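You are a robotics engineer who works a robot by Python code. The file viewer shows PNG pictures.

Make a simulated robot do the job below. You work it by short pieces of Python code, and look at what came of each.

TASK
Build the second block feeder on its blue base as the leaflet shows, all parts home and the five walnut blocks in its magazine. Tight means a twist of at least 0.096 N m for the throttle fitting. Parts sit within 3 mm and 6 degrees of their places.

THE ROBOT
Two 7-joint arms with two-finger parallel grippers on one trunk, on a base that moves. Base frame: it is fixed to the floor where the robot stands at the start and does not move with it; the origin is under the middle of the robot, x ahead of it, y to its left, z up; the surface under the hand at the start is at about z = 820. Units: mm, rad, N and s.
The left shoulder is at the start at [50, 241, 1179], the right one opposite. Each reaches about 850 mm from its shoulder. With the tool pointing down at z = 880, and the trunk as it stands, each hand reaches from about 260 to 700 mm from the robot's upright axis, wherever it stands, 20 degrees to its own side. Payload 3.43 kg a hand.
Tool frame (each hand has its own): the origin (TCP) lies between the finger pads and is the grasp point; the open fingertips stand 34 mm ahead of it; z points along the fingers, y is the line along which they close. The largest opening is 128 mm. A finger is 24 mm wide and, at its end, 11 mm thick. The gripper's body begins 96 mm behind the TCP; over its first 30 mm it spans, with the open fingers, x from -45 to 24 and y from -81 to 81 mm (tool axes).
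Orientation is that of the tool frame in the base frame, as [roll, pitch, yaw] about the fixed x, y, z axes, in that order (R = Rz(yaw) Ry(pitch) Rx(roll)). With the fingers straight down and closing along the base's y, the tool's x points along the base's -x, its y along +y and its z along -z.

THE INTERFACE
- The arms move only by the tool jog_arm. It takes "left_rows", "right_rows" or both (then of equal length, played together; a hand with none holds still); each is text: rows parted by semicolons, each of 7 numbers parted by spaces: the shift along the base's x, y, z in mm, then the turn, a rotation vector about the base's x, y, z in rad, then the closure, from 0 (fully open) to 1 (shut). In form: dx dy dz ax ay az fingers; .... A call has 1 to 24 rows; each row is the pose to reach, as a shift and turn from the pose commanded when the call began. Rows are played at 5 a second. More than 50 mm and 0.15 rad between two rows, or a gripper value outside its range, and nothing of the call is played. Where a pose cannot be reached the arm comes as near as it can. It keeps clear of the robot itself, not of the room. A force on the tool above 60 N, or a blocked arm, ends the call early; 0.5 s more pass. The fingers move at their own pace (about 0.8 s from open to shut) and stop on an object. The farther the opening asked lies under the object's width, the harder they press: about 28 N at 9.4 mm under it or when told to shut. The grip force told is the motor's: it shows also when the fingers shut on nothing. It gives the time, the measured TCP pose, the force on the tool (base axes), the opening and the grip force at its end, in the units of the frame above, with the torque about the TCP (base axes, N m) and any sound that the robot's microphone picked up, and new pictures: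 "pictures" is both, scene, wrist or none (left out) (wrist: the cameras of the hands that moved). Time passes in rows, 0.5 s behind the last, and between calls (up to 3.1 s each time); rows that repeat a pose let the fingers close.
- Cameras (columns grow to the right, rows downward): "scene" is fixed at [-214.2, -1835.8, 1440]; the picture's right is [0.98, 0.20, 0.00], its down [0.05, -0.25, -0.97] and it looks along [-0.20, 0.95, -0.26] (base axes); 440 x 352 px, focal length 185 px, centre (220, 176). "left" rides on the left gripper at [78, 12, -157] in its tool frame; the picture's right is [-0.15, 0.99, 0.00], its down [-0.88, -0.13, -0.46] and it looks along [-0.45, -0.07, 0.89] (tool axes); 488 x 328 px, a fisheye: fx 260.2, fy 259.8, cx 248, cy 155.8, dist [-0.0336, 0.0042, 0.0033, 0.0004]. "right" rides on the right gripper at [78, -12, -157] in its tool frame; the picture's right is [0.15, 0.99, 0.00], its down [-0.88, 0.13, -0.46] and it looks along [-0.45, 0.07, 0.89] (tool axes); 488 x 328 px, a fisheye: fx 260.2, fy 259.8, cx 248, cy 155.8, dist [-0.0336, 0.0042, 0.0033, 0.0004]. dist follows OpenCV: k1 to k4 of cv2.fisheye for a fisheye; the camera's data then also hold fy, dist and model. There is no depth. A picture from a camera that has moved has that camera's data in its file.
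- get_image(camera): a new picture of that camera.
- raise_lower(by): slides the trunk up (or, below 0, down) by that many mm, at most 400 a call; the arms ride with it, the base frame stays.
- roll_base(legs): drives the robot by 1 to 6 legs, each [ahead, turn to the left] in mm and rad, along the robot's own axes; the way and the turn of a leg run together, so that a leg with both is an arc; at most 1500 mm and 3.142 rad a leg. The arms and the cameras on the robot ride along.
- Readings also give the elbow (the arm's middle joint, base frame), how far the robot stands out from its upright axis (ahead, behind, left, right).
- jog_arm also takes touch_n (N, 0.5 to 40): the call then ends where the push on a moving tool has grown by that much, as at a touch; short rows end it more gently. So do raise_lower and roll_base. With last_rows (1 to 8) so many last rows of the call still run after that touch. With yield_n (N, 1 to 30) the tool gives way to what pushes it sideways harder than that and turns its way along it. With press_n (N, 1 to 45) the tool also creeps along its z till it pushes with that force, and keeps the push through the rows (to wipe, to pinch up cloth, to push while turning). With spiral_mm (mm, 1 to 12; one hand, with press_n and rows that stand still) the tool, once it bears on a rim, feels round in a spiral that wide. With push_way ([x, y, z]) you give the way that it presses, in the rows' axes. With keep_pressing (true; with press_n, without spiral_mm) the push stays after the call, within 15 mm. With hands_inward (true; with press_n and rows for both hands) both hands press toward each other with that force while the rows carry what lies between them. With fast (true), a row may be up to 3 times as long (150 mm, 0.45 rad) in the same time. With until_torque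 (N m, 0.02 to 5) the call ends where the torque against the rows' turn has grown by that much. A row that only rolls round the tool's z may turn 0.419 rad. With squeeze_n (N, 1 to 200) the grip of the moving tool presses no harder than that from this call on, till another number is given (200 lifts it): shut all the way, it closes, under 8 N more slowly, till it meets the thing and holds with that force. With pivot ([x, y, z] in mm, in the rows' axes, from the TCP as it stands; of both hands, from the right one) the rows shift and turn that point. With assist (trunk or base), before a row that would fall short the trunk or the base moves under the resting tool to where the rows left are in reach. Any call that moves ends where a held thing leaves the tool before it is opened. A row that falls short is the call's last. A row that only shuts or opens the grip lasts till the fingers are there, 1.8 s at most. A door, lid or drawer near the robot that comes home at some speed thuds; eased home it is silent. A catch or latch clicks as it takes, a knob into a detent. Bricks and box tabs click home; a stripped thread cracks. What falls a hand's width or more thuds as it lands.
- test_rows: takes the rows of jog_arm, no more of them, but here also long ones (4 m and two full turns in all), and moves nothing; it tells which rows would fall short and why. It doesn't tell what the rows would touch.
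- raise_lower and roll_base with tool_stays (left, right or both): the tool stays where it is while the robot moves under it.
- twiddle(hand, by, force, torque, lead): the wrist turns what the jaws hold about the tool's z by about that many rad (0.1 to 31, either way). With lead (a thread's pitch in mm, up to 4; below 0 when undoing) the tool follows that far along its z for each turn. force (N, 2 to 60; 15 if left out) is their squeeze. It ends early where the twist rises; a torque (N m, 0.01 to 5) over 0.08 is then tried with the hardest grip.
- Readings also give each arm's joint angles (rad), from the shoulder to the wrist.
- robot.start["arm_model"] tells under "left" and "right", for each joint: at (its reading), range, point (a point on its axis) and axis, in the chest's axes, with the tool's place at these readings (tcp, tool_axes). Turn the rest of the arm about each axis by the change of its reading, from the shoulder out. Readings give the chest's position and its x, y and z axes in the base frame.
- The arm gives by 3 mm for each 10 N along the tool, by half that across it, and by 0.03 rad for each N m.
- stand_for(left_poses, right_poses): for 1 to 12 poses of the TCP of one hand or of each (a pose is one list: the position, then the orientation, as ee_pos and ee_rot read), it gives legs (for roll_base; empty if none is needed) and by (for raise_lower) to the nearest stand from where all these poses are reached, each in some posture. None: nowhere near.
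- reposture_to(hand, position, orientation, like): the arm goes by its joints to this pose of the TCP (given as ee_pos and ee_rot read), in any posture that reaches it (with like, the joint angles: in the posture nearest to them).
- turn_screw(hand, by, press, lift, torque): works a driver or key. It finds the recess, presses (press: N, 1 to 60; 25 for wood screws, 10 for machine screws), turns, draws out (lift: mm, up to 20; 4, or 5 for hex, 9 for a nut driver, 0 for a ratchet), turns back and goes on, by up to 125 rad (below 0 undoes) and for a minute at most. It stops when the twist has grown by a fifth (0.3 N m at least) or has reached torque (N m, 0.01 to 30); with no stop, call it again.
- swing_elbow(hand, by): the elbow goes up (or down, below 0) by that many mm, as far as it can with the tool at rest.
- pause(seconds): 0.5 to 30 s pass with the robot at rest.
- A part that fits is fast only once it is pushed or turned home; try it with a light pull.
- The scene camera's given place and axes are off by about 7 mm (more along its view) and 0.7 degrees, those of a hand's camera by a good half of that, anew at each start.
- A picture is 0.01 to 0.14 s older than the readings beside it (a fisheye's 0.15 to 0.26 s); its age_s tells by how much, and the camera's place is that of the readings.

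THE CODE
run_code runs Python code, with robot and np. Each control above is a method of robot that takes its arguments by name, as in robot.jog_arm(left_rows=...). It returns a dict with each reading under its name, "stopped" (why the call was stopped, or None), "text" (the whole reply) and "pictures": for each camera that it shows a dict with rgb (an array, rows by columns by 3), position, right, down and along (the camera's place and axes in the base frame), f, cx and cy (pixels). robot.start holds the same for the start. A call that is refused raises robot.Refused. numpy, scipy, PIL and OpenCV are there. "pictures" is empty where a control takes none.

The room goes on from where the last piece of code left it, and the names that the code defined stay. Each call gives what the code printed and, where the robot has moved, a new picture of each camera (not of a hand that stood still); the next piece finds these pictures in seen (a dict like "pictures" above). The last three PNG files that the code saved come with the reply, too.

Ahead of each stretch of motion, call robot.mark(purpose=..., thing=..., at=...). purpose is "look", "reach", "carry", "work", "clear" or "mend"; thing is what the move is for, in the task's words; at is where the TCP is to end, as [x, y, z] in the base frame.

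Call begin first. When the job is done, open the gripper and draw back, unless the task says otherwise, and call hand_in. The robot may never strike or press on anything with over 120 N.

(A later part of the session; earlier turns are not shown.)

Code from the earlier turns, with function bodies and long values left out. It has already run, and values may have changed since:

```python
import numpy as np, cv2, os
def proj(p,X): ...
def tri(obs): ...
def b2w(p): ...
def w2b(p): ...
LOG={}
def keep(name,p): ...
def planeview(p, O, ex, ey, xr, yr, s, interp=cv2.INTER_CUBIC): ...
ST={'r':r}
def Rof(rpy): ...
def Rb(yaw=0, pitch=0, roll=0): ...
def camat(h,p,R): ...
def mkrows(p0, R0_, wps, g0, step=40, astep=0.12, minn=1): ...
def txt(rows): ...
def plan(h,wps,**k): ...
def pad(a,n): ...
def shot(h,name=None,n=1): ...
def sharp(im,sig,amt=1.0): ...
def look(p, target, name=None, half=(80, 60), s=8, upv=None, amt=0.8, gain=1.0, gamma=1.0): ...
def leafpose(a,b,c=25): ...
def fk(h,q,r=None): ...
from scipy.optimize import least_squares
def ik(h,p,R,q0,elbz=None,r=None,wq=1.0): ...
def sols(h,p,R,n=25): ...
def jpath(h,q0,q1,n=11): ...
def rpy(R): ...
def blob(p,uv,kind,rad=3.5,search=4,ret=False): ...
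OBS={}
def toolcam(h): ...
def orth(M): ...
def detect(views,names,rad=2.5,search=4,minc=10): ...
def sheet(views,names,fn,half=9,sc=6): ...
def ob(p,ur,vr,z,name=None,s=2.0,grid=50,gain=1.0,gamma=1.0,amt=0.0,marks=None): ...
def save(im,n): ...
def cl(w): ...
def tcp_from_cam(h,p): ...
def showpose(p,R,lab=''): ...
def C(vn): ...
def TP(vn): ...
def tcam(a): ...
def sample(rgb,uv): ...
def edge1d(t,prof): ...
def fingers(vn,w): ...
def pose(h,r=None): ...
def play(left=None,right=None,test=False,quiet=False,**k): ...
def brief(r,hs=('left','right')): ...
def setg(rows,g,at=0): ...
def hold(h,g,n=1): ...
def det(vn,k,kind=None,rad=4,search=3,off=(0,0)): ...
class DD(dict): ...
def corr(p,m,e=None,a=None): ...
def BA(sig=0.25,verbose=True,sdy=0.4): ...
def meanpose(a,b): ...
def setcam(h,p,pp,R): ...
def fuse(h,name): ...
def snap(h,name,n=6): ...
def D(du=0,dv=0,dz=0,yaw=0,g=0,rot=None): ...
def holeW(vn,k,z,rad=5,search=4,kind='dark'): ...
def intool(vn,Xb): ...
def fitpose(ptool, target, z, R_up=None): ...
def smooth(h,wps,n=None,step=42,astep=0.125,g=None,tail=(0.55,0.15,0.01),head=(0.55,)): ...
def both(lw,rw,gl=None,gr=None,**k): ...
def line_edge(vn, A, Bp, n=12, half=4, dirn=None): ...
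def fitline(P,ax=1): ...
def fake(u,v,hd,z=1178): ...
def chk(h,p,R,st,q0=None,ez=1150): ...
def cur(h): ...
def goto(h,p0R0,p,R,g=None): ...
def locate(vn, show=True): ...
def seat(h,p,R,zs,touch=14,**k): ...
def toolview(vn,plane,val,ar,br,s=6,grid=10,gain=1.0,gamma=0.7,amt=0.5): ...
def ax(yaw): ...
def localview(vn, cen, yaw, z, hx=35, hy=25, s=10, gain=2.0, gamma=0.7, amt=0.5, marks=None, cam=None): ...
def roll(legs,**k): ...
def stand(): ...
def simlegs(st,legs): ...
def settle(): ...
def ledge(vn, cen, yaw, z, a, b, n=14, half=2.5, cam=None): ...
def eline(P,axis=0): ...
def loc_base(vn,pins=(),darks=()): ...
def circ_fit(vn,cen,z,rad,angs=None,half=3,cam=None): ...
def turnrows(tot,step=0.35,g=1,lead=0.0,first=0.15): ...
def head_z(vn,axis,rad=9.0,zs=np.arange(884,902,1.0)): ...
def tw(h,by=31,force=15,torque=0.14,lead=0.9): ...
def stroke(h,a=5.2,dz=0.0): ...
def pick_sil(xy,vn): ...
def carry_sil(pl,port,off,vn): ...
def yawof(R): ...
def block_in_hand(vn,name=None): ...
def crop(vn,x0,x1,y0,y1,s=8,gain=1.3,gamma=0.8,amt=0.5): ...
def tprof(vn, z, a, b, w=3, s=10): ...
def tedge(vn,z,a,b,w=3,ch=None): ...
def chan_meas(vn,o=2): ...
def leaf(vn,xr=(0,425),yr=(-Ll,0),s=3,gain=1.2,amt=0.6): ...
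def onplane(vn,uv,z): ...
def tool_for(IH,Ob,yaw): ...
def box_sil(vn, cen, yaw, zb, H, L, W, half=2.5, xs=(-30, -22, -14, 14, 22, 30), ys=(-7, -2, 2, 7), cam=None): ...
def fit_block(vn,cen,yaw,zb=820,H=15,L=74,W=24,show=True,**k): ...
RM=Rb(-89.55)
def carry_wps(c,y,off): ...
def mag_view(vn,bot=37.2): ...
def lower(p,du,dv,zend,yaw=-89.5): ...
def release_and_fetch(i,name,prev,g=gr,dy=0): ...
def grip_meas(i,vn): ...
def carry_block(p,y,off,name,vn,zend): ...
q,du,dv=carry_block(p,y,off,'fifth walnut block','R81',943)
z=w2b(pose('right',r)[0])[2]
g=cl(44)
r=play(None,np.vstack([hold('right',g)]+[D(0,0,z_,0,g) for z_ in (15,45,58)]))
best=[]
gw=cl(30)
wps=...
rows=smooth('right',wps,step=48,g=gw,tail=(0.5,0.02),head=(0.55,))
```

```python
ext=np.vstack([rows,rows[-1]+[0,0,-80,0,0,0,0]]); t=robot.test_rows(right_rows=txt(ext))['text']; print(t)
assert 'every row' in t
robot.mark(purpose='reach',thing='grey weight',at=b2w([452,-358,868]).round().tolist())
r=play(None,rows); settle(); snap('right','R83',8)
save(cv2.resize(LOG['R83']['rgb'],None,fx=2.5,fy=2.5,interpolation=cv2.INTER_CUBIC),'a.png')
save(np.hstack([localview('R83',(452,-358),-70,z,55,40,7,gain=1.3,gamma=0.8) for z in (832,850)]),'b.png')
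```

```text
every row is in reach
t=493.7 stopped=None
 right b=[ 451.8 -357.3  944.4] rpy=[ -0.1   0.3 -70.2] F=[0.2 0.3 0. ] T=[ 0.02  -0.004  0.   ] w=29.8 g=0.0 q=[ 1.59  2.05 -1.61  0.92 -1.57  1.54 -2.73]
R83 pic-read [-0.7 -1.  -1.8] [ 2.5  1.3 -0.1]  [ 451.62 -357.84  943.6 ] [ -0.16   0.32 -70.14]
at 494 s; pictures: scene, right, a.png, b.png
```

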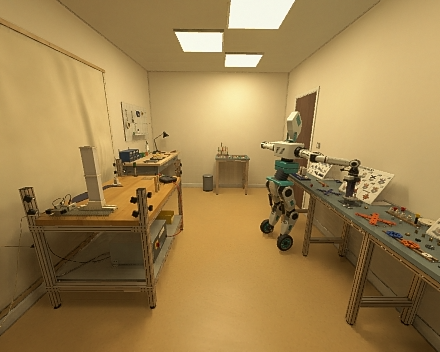

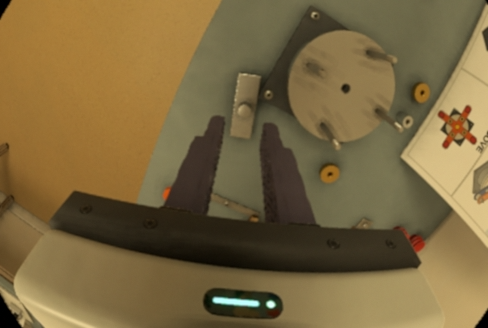

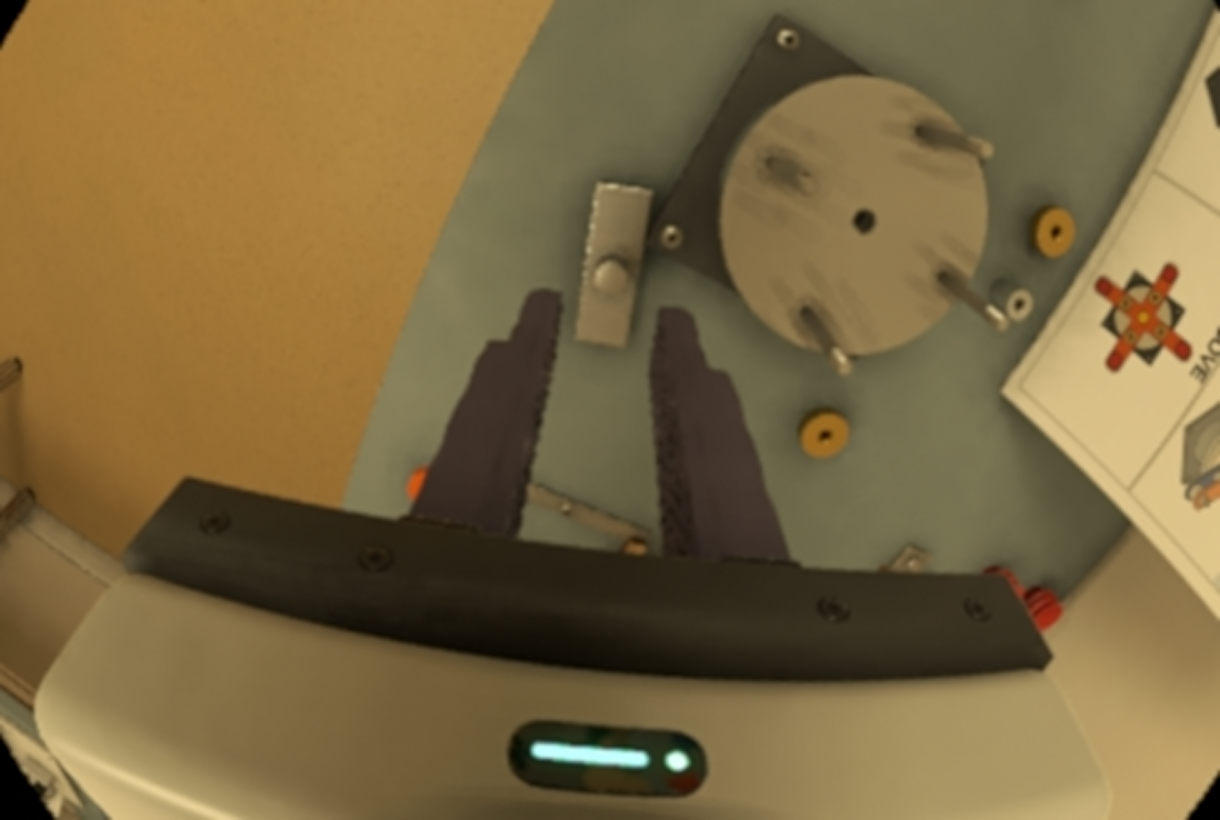

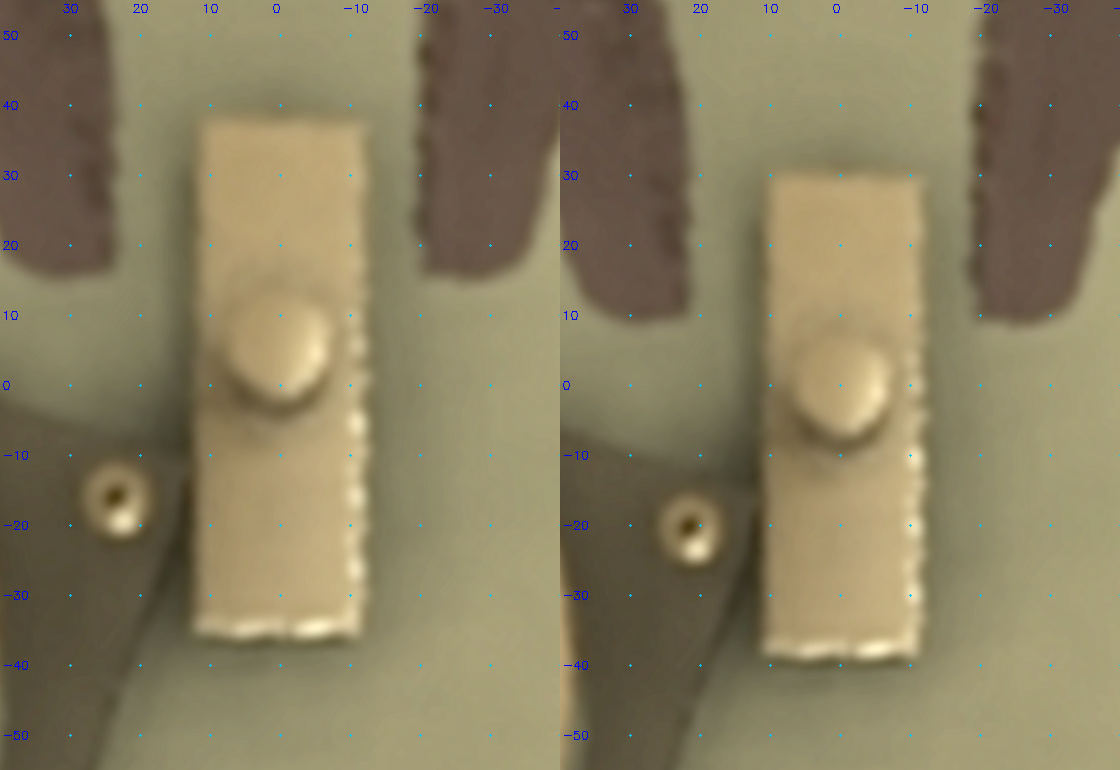

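```python
cw=np.array([452,-358,0])+2.0*ax(-70)-0.1*ax(20)
rows=smooth('right',[((cw[0],cw[1],865.5),Rb(-70.3),None)],step=35,g=gw,tail=(0.5,0.2,0.01))
rows=np.vstack([rows,np.r_[rows[-1,:6],1.0]])
r=play(None,rows); settle(); snap('right','R84',8)
p,R=TP('R84'); p=w2b(p); y=yawof(R)
cb,yb=fit_block('R84',p,y,H=8.5,xs=(-34,-29,-24,-20,-18,-16),half=2.5); print('offset',(cb-p[:2])@ax(y)[:2],(cb-p[:2])@ax(y+90)[:2])
save(np.hstack([localview('R84',p,y,z,55,30,8,gain=1.3,gamma=0.8) for z in (828.5,844)]),'b.png')
```

```text
t=496.3 stopped=None
 right b=[ 452.7 -358.8  866.5] rpy=[  0.   -0.1 -70.4] F=[-1.1 -0.6  0.2] T=[-0.029  0.006 -0.02 ] w=13.3 g=27.6 q=[ 1.75  2.01 -1.93  0.84 -1.5   1.38 -2.76]
R84 pic-read [-0.3 -0.8  0.5] [ 3.9  2.5 -0.8]  [ 452.68 -359.14  866.76] [  0.    -0.07 -70.5 ]
R84 [ 453.11 -361.21] yaw -70.58  L 72.74 W 25.10  slopes 0.67 -1.02
offset 2.097284920557432 -0.29006121989115313
at 497 s; pictures: scene, right, b.png
```

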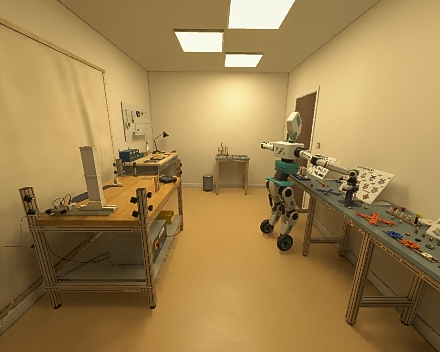

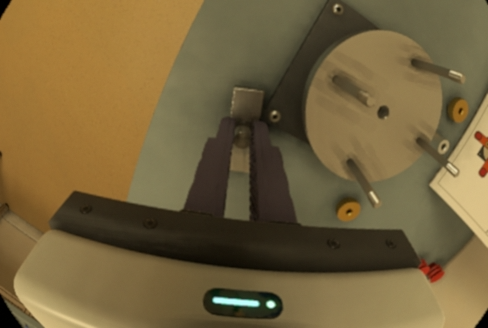

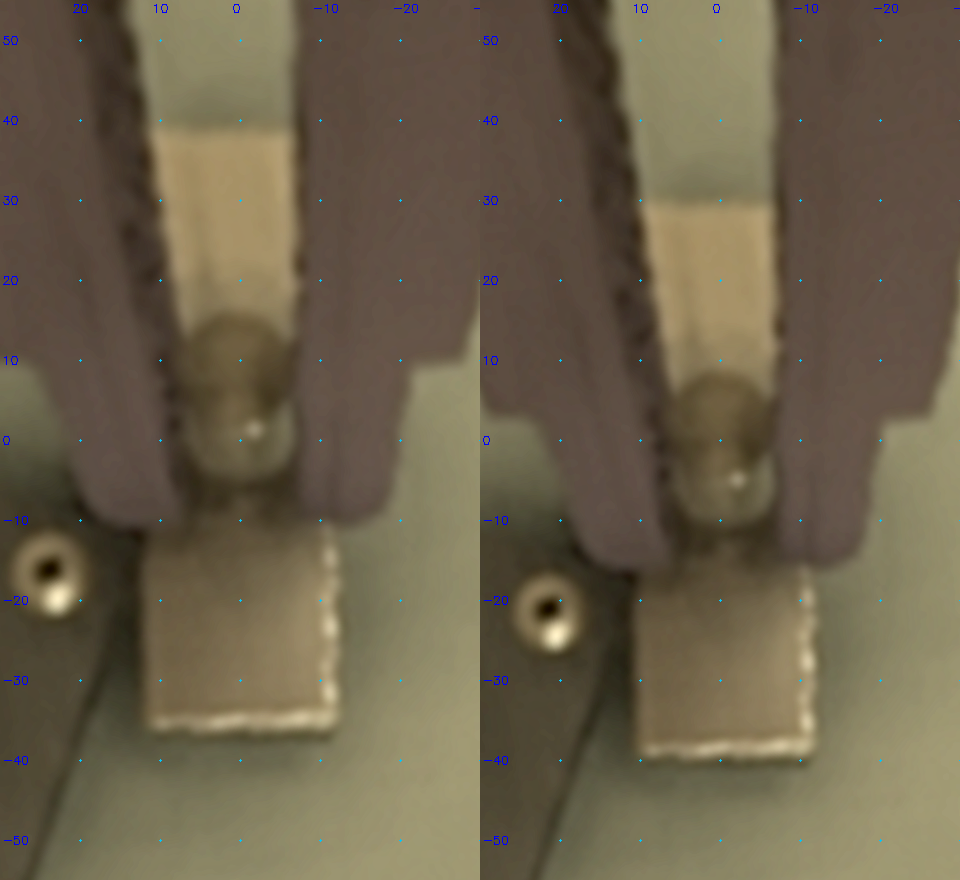

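```python
wps=[((452.7,-359.1,905),Rb(-70.5),None),((452,-338,992),Rb(-70.5),None),((500,-130,1015),Rb(-75),None),((540,180,1020),Rb(-82),None),((520,420,1020),Rb(-87),None),((490,568,1018),RM,None),((488.4,582.6,1005),RM,None)]
rows=smooth('right',wps,step=49.3,tail=(0.5,0.02),head=(0.55,))
print(len(rows)); print(w2b(pose('right')[0]+rows[[0,1,2,3,4,-4,-3,-2,-1],:3]).round())
t=robot.test_rows(right_rows=txt(rows))['text']; print(t)
assert 'every row' in t
robot.mark(purpose='carry',thing='grey weight',at=b2w([488.4,582.6,967]).round().tolist())
r=play(None,rows); settle(); snap('right','R85',8)
q=w2b(TP('R85')[0]); zb=q[2]-46.7
for k in ('d1','d2'): det('R85',k,'dark',rad=5,search=3)
a,b=[onplane('R85',OBS[('R85',k)],951.5) for k in ('d1','d2')]; print('holes',a.round(2),b.round(2),np.linalg.norm(a-b).round(2),'bottom',zb.round(1))
save(np.vstack([ob('R85',(458,518),(525,640),z,None,10,10,1.0,0.9,0.4) for z in (951.5,zb+8.5)]),'a.png')
save(np.hstack([toolview(v,'z',38.2,(-25,25),(-50,50),8) for v in ('R84','R85')]),'b.png')
```

```text
24
[[ 453. -359.  893.]
 [ 452. -351.  940.]
 [ 452. -338.  987.]
 [ 462. -293.  997.]
 [ 473. -246. 1002.]
 [ 501.  514. 1019.]
 [ 491.  561. 1017.]
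 [ 488.  582. 1006.]
 [ 488.  583. 1005.]]
every row is in reach
t=502.1 stopped=None
 right b=[ 486.8  583.3 1004.7] rpy=[  0.1   0.2 -89.4] F=[-0.  -0.7 -1.8] T=[-0.031 -0.004 -0.02 ] w=13.3 g=28.1 q=[ 1.63  0.   -1.47  1.63 -1.51  1.67  0.36]
R85 pic-read [ 1.1 -1.9 -0.1] [ 0.7 -0.8  2.2]  [ 487.63  582.32 1004.96] [  0.11   0.15 -89.38]
holes [506.74 614.57 951.5 ] [468.13 614.7  951.5 ] 38.61 bottom 958.3
at 503 s; pictures: scene, right, a.png, b.png
```

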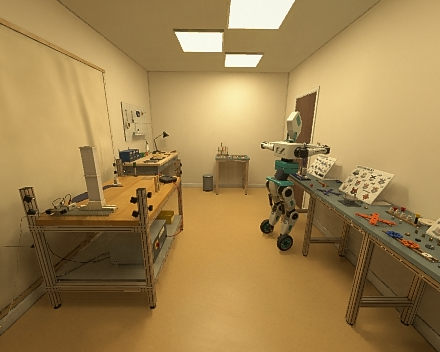

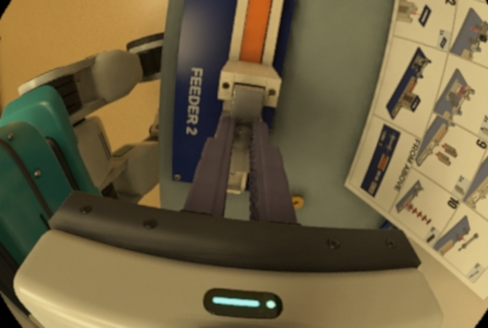

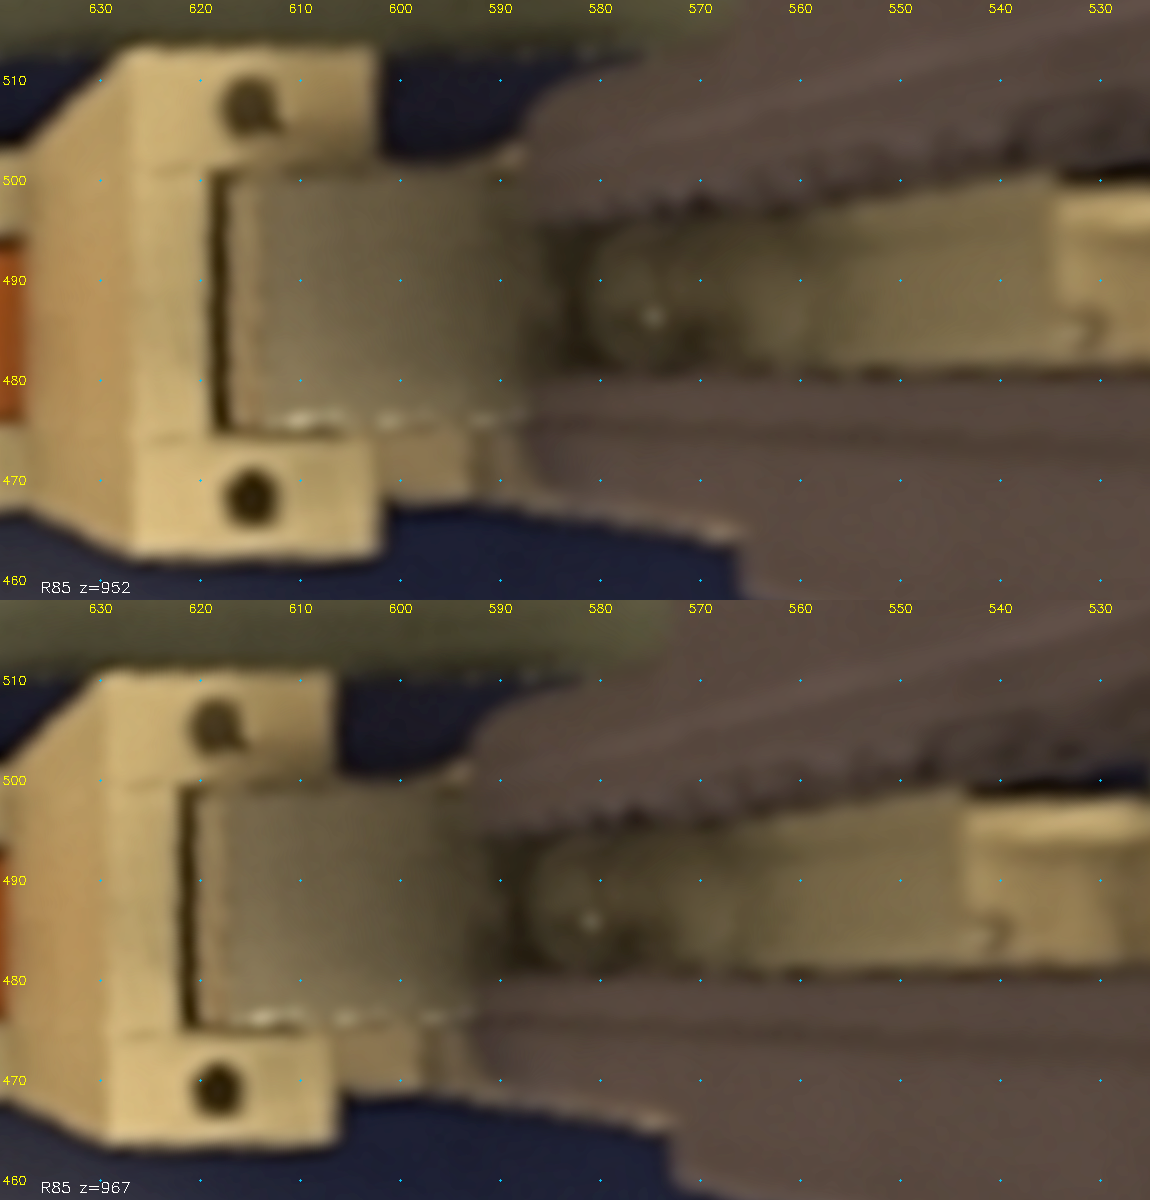

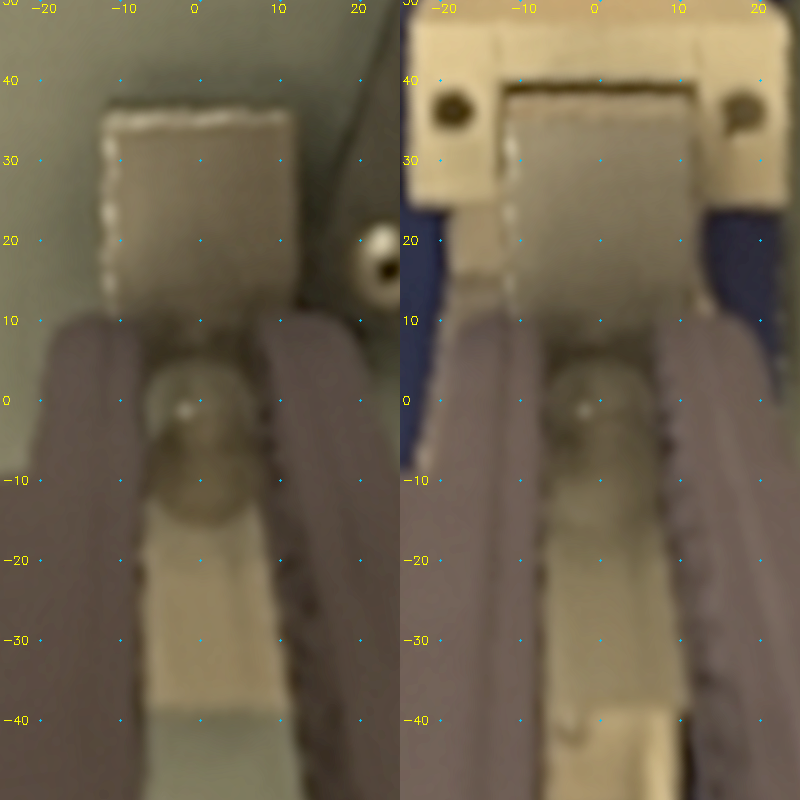

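```python
r=seat('right',(q[0]-0.3,q[1]+0.6),Rb(-89.55),[1002.5,1000,997.5,994.5,988,974,969.5,966.5,964],touch=5)
z=w2b(pose('right',r)[0])[2]; print('rest z',z)
save(np.hstack([ob(v,(760,880),(290,420),835,None,5,10,2.0,0.7,0.4) for v in ('R56','R66')]),'a.png')
```

```text
t=505.5 stopped=stopped in row 9 (right hand): the force on the tool changed by as much as was asked; the commanded pose now lies on the row's line, as far along as the tool got
 right b=[487.1 583.8 968.9] rpy=[  0.2  -0.1 -89.8] F=[-0.4 -0.4 -0.3] T=[0.016 0.027 0.   ] w=13.3 g=27.4 q=[ 1.57  0.01 -1.52  1.64 -1.57  1.61  0.37]
  > stopped in row 9 (right hand): the force on the tool changed by as much as was asked; the commanded pose now lies on the row's line, as far along as the tool got
rest z 968.9
at 505 s; pictures: scene, right, a.png
```

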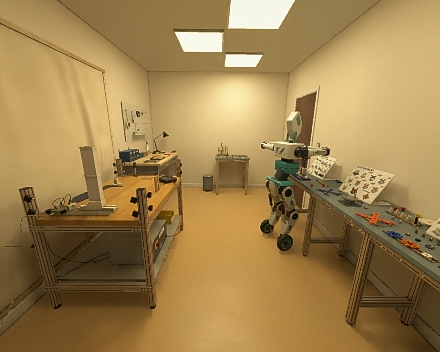

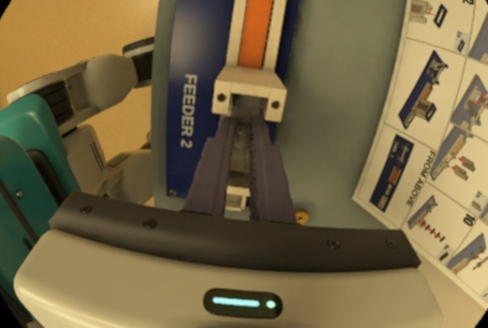

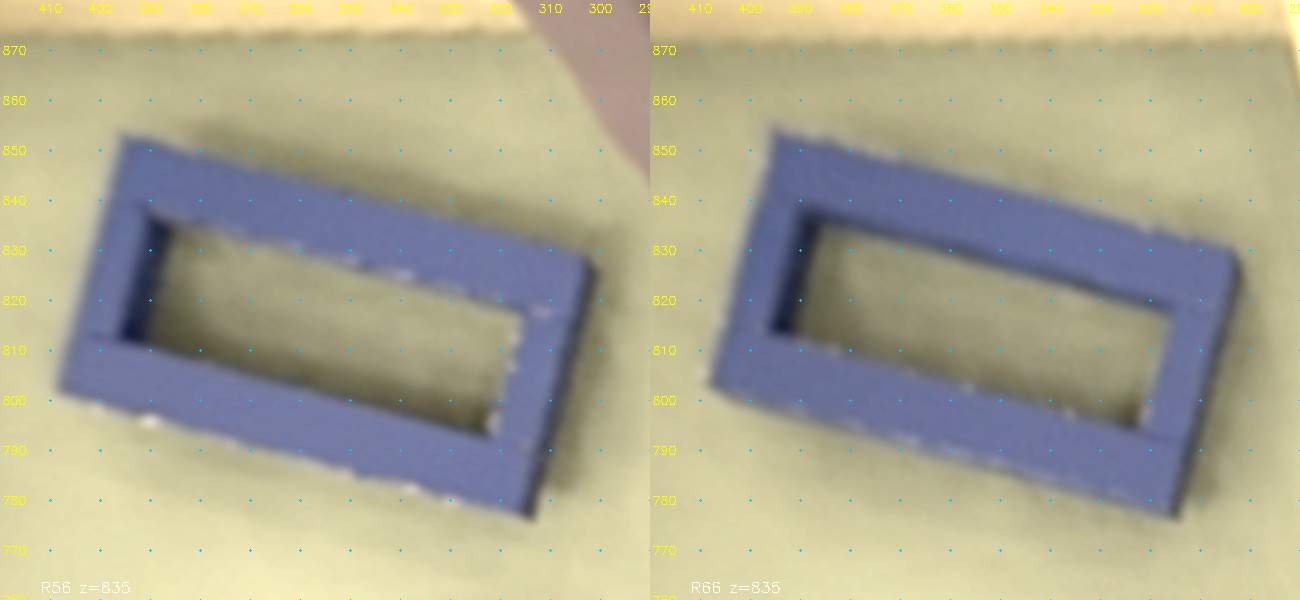

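```python
def tray(uv,plane,val,a='R'):
    c=tcam(a); i='xyz'.index(plane); o=[j for j in range(3) if j!=i]
    def P(q): x=np.zeros(3); x[i]=val; x[o]=q; return x
    s=least_squares(lambda q:proj(c,P(q))[0]-uv,[0,-100] if plane=='x' else [20,0]); return P(s.x).round(1)
for uv in ((187,478),(122,553),(1005,576),(1052,657),(128,575),(40,690),(1110,790)):
    print(uv,tray(np.array(uv)/2.5,'x',24),tray(np.array(uv)/2.5,'z',-96))
# leaflet's right edge
def draw(vn,pts,col=(255,0,0)):
    im=cv2.resize(LOG[vn]['rgb'],None,fx=2,fy=2,interpolation=cv2.INTER_CUBIC)
    for P in pts:
        uv=proj(C(vn),b2w(P))[0]; cv2.circle(im,(int(uv[0]*2+0.5),int(uv[1]*2+0.5)),2,col,-1)
    return im
pts=[(670+155*t,452,820+245*t) for t in np.linspace(0,1,11)]+[(u,452,820) for u in range(690,880,20)]
save(np.vstack([draw('R72',pts),draw('R66',pts)]),'a.png')
save(np.vstack([draw('L74',pts),draw('R82',pts)]),'b.png')
```

```text
(187, 478) [ 24.  -61.7 -98.1] [ 22.2 -63.6 -96. ]
(122, 553) [  24.   -62.4 -115.6] [ -0.  -86.4 -96. ]
(1005, 576) [ 24.   62.  -98.6] [ 21.7  64.9 -96. ]
(1052, 657) [  24.    62.  -116.3] [ -1.3  93.4 -96. ]
(128, 575) [  24.   -59.1 -118.7] [ -5.9 -87.3 -96. ]
(40, 690) [  24.   -60.3 -138.8] [ -84.3 -164.8  -96. ]
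(1110, 790) [  24.    60.1 -139.5] [-89.6 197.6 -96. ]
at 505 s; pictures: a.png, b.png
```

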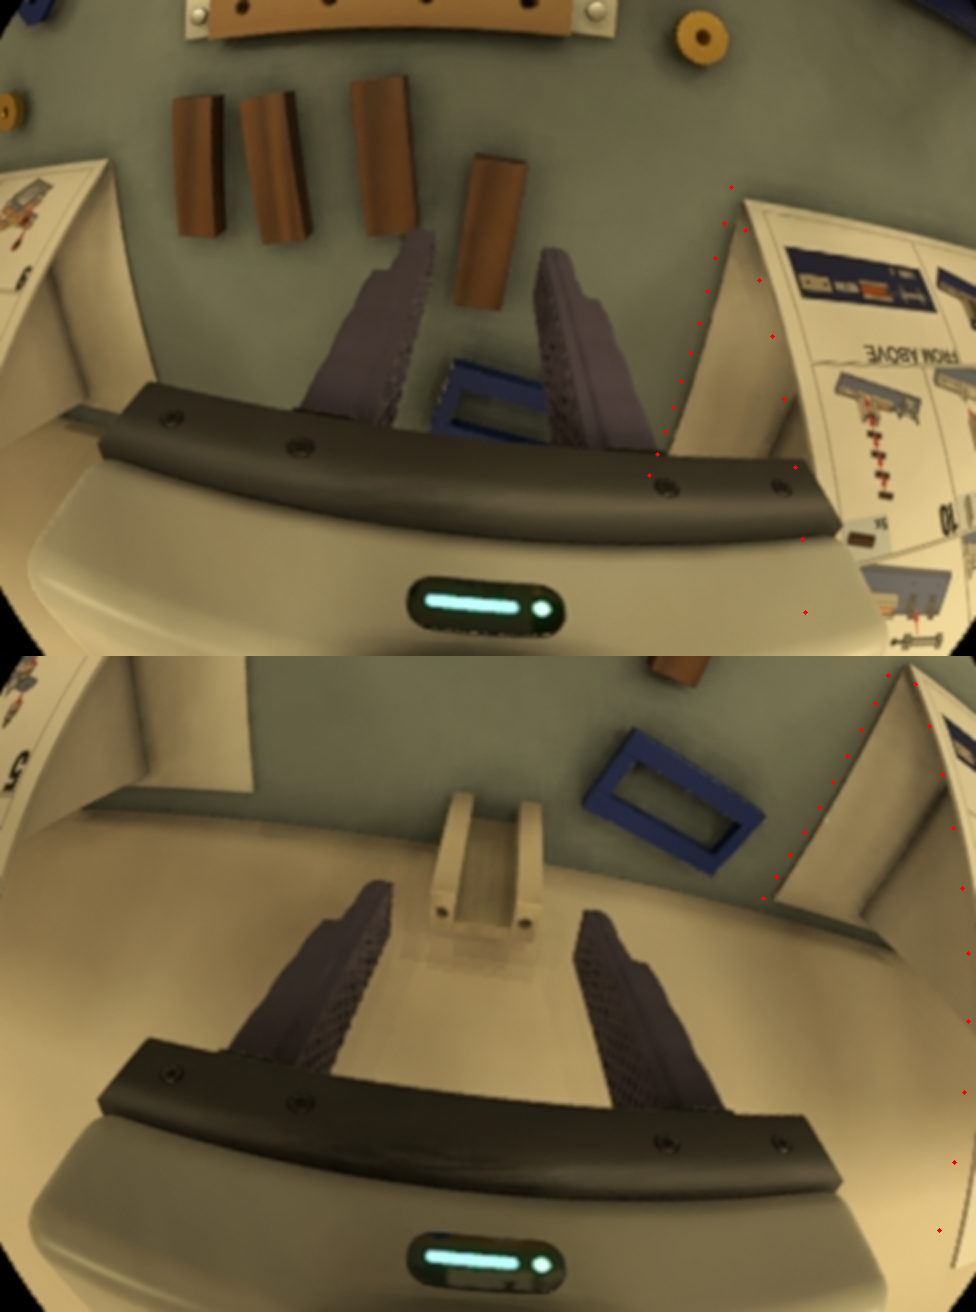

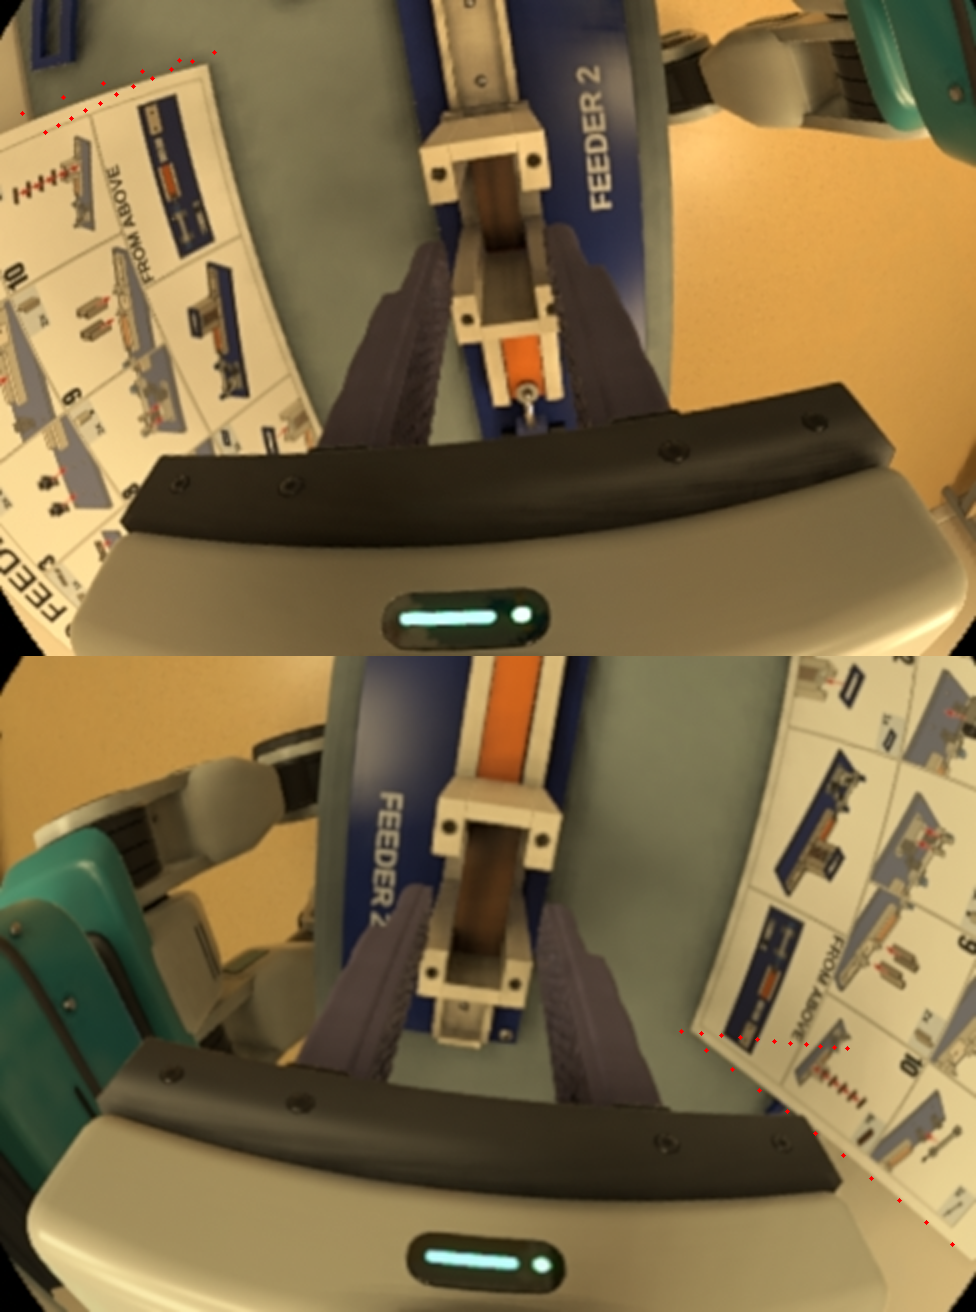

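```python
robot.mark(purpose='clear',thing='grey weight',at=b2w([488,582,1003]).round().tolist())
g=cl(28); r=play(None,np.vstack([hold('right',g)]+[D(0,0,z_,0,g) for z_ in (15,35)])); snap('right','R86',6)
gf_=cl(112); Rf=Rb(-14.7,8); cf=np.array([815.3,355.8,0]); pf=cf-4.1*ax(-14.7)+[0,0,860.2]; pre=pf-45*w2b(Rf[:,2])
rows=smooth('right',[((535,525,1012),Rb(-76,1),None),((765,367,985),Rb(-17,8),None),(pre,Rf,None)],g=gf_)
t=robot.test_rows(right_rows=txt(rows))['text']; print(t); assert 'every row' in t
robot.mark(purpose='reach',thing='blue frame',at=b2w(pf).round().tolist())
r=play(None,rows); settle(); snap('right','R87',8)
save(crop('R86',190,300,40,200,6,1.2,0.8),'a.png')
save(localview('R87',cf,-14.7,835,45,70,9,gain=2.0,gamma=0.7),'b.png')
```

```text
t=506.9 stopped=None
 right b=[ 488.9  582.3 1003. ] rpy=[  0.2  -0.2 -89.8] F=[ 0.6 -0.2  0. ] T=[0.012 0.008 0.04 ] w=28.1 g=0.0 q=[ 1.62  0.01 -1.47  1.63 -1.52  1.66  0.37]
R86 pic-read [-1.2 -1.  -3. ] [ 2.5  2.  -1.2]  [ 488.3   581.8  1001.51] [  0.15  -0.3  -89.88]
every row is in reach
t=510.3 stopped=None
 right b=[805.1 358.6 905.2] rpy=[ -0.3   8.2 -14.3] F=[-0.4 -0.8 -0.1] T=[ 0.002  0.01  -0.02 ] w=111.9 g=0.1 q=[ 1.47  0.56 -1.57  1.23 -1.77  1.46 -1.88]
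R87 pic-read [-1.   0.4 -0.4] [-2.4  2.5  0.5]  [804.35 359.12 905.22] [ -0.41   8.14 -14.25]
at 511 s; pictures: scene, right, a.png, b.png
```

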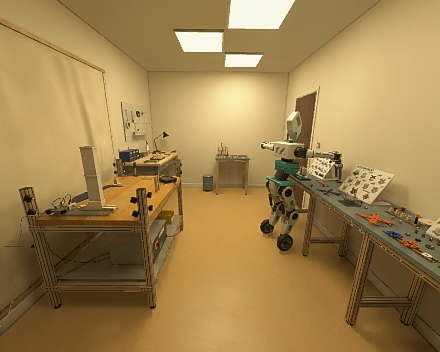

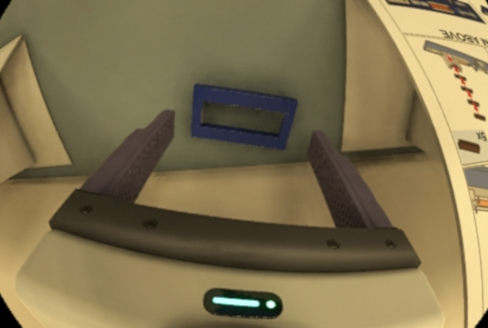

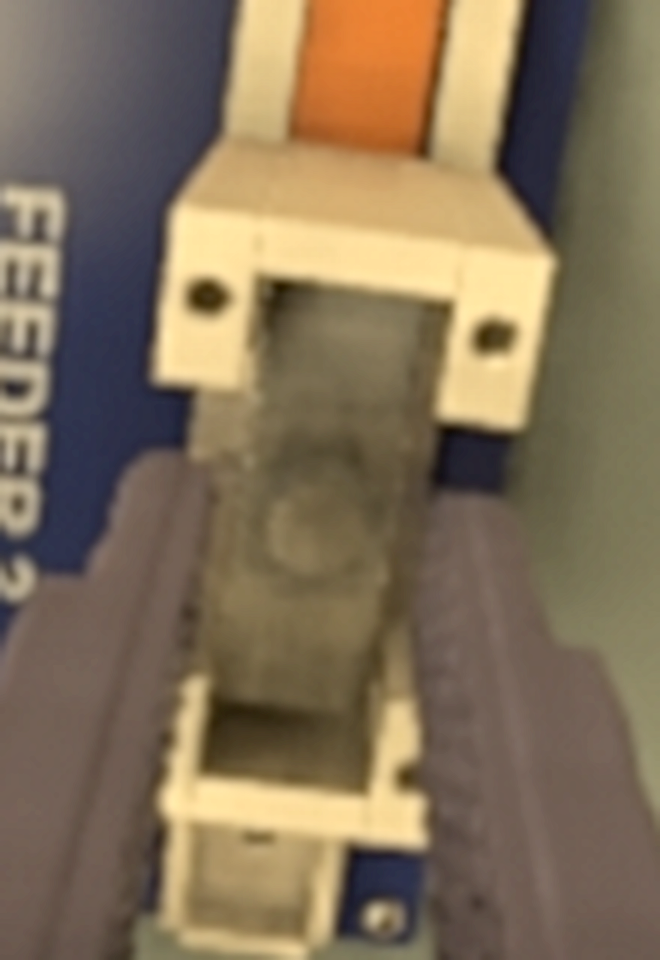

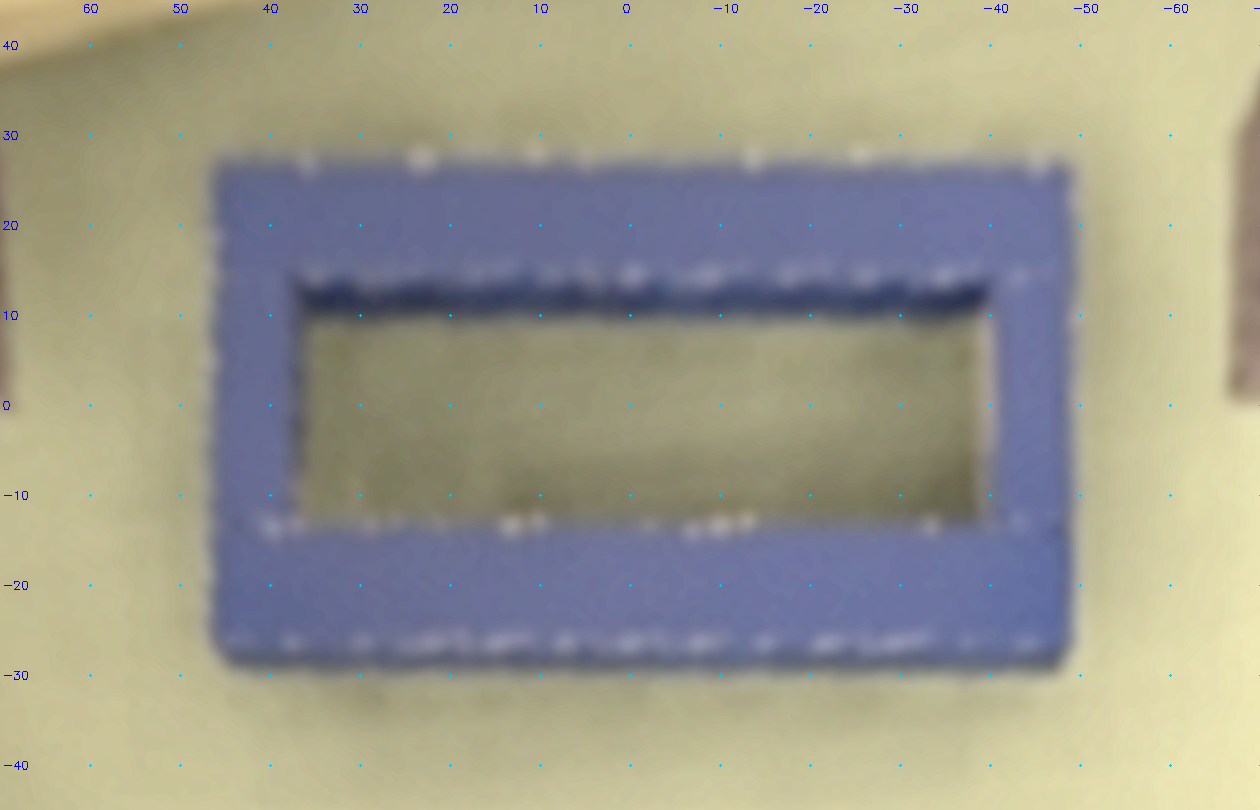

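```python
cf=np.array([813.3,354.7,0]); pf=cf-4.0*ax(-14.7)+[0,0,862.8]
rows=smooth('right',[(pf,Rf,None)],step=25,g=gf_,tail=(0.5,0.2,0.01))
rows=np.vstack([rows,np.r_[rows[-1,:6],1.0]])
r=play(None,rows); settle(); snap('right','R88',8)
p,R=TP('R88'); p=w2b(p); y=yawof(R)
save(localview('R88',p+4*ax(y),y,838.5,40,65,9.5,gain=2.0,gamma=0.7),'b.png')
```

```text
t=513.1 stopped=None
 right b=[809.3 356.3 863. ] rpy=[  0.1   8.1 -14.7] F=[-0.5  1.2  0.2] T=[-0.049  0.01  -0.01 ] w=95.0 g=28.2 q=[ 1.4   0.55 -1.59  1.18 -1.8   1.37 -1.9 ]
R88 pic-read [ 1.  -0.6  1.2] [ 1.8  2.8 -1.6]  [809.84 356.05 863.62] [  0.12   8.04 -14.78]
at 514 s; pictures: scene, right, b.png
```

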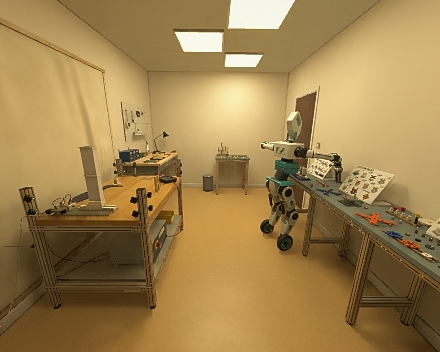

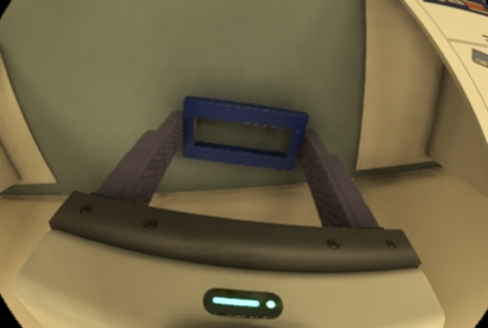

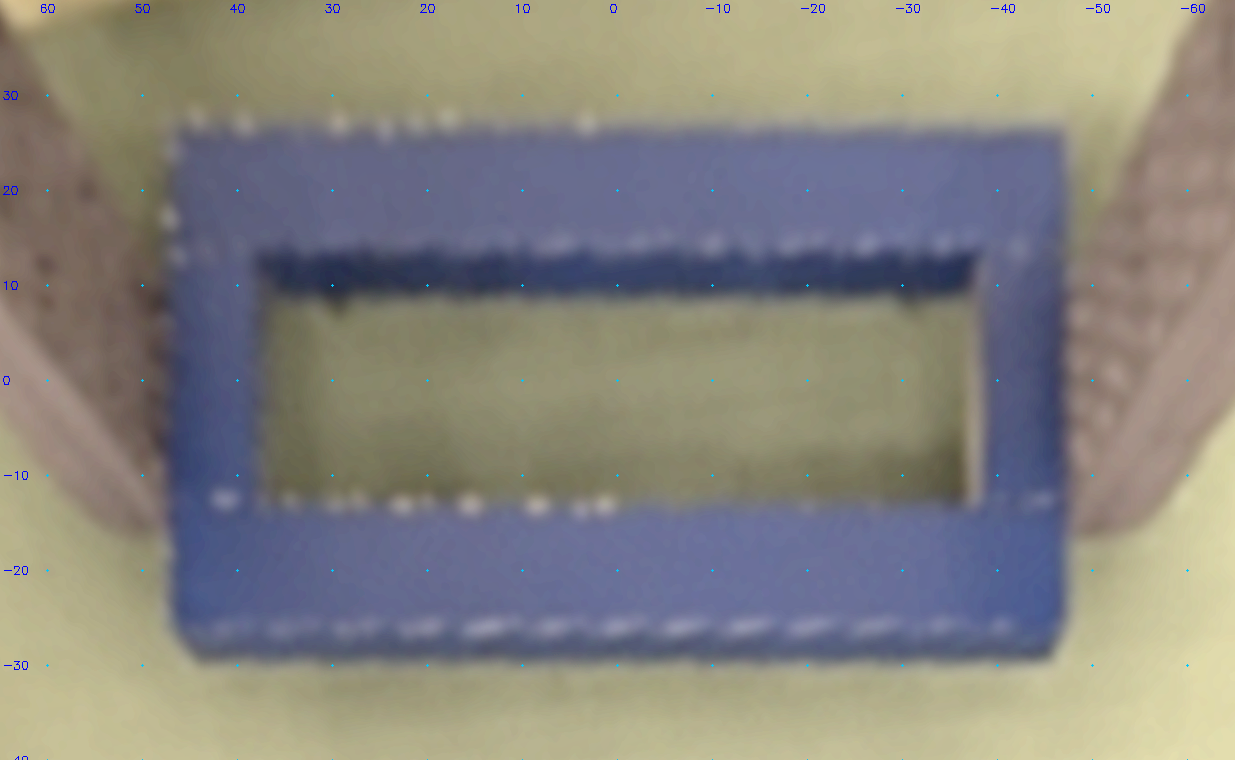

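```python
RF=Rb(0.45,8); pT=np.array([488.4,580.7,0])-4.9*ax(0.45)
rows=smooth('right',[((804,357.5,905),Rf,None),((762,367,1000),Rb(-13,8),None),((520,540,1032),Rb(-1,8),None),((pT[0],pT[1],1023),RF,None)])
t=robot.test_rows(right_rows=txt(rows))['text']; print(t); assert 'every row' in t
robot.mark(purpose='carry',thing='blue frame',at=b2w([pT[0],pT[1],985]).round().tolist())
r=play(None,rows); settle(); snap('right','R89',8)
q=w2b(TP('R89')[0])
save(ob('R89',(450,525),(520,640),951.5,None,10,10,1.2,0.8,0.4),'a.png')
save(ob('R89',(450,525),(520,640),q[2]-26.3,None,10,10,1.8,0.7,0.4),'b.png')
save(np.vstack([crop(v,170,320,85,180,7,1.8,0.7) for v in ('R88','R89')]),'c.png')
```

```text
every row is in reach
t=516.8 stopped=None
 right b=[ 483.6  582.9 1022.6] rpy=[0.  7.7 0.3] F=[ 0.   1.1 -0.6] T=[ 0.01  -0.002  0.01 ] w=95.0 g=27.8 q=[ 1.7  -0.03 -1.48  1.69 -1.55  1.71 -1.11]
R89 pic-read [ 0.5 -1.8 -1.4] [-1.4  0.5  0.7]  [ 484.2   581.61 1021.78] [-0.01  7.72  0.32]
at 517 s; pictures: scene, right, a.png, b.png, c.png
```

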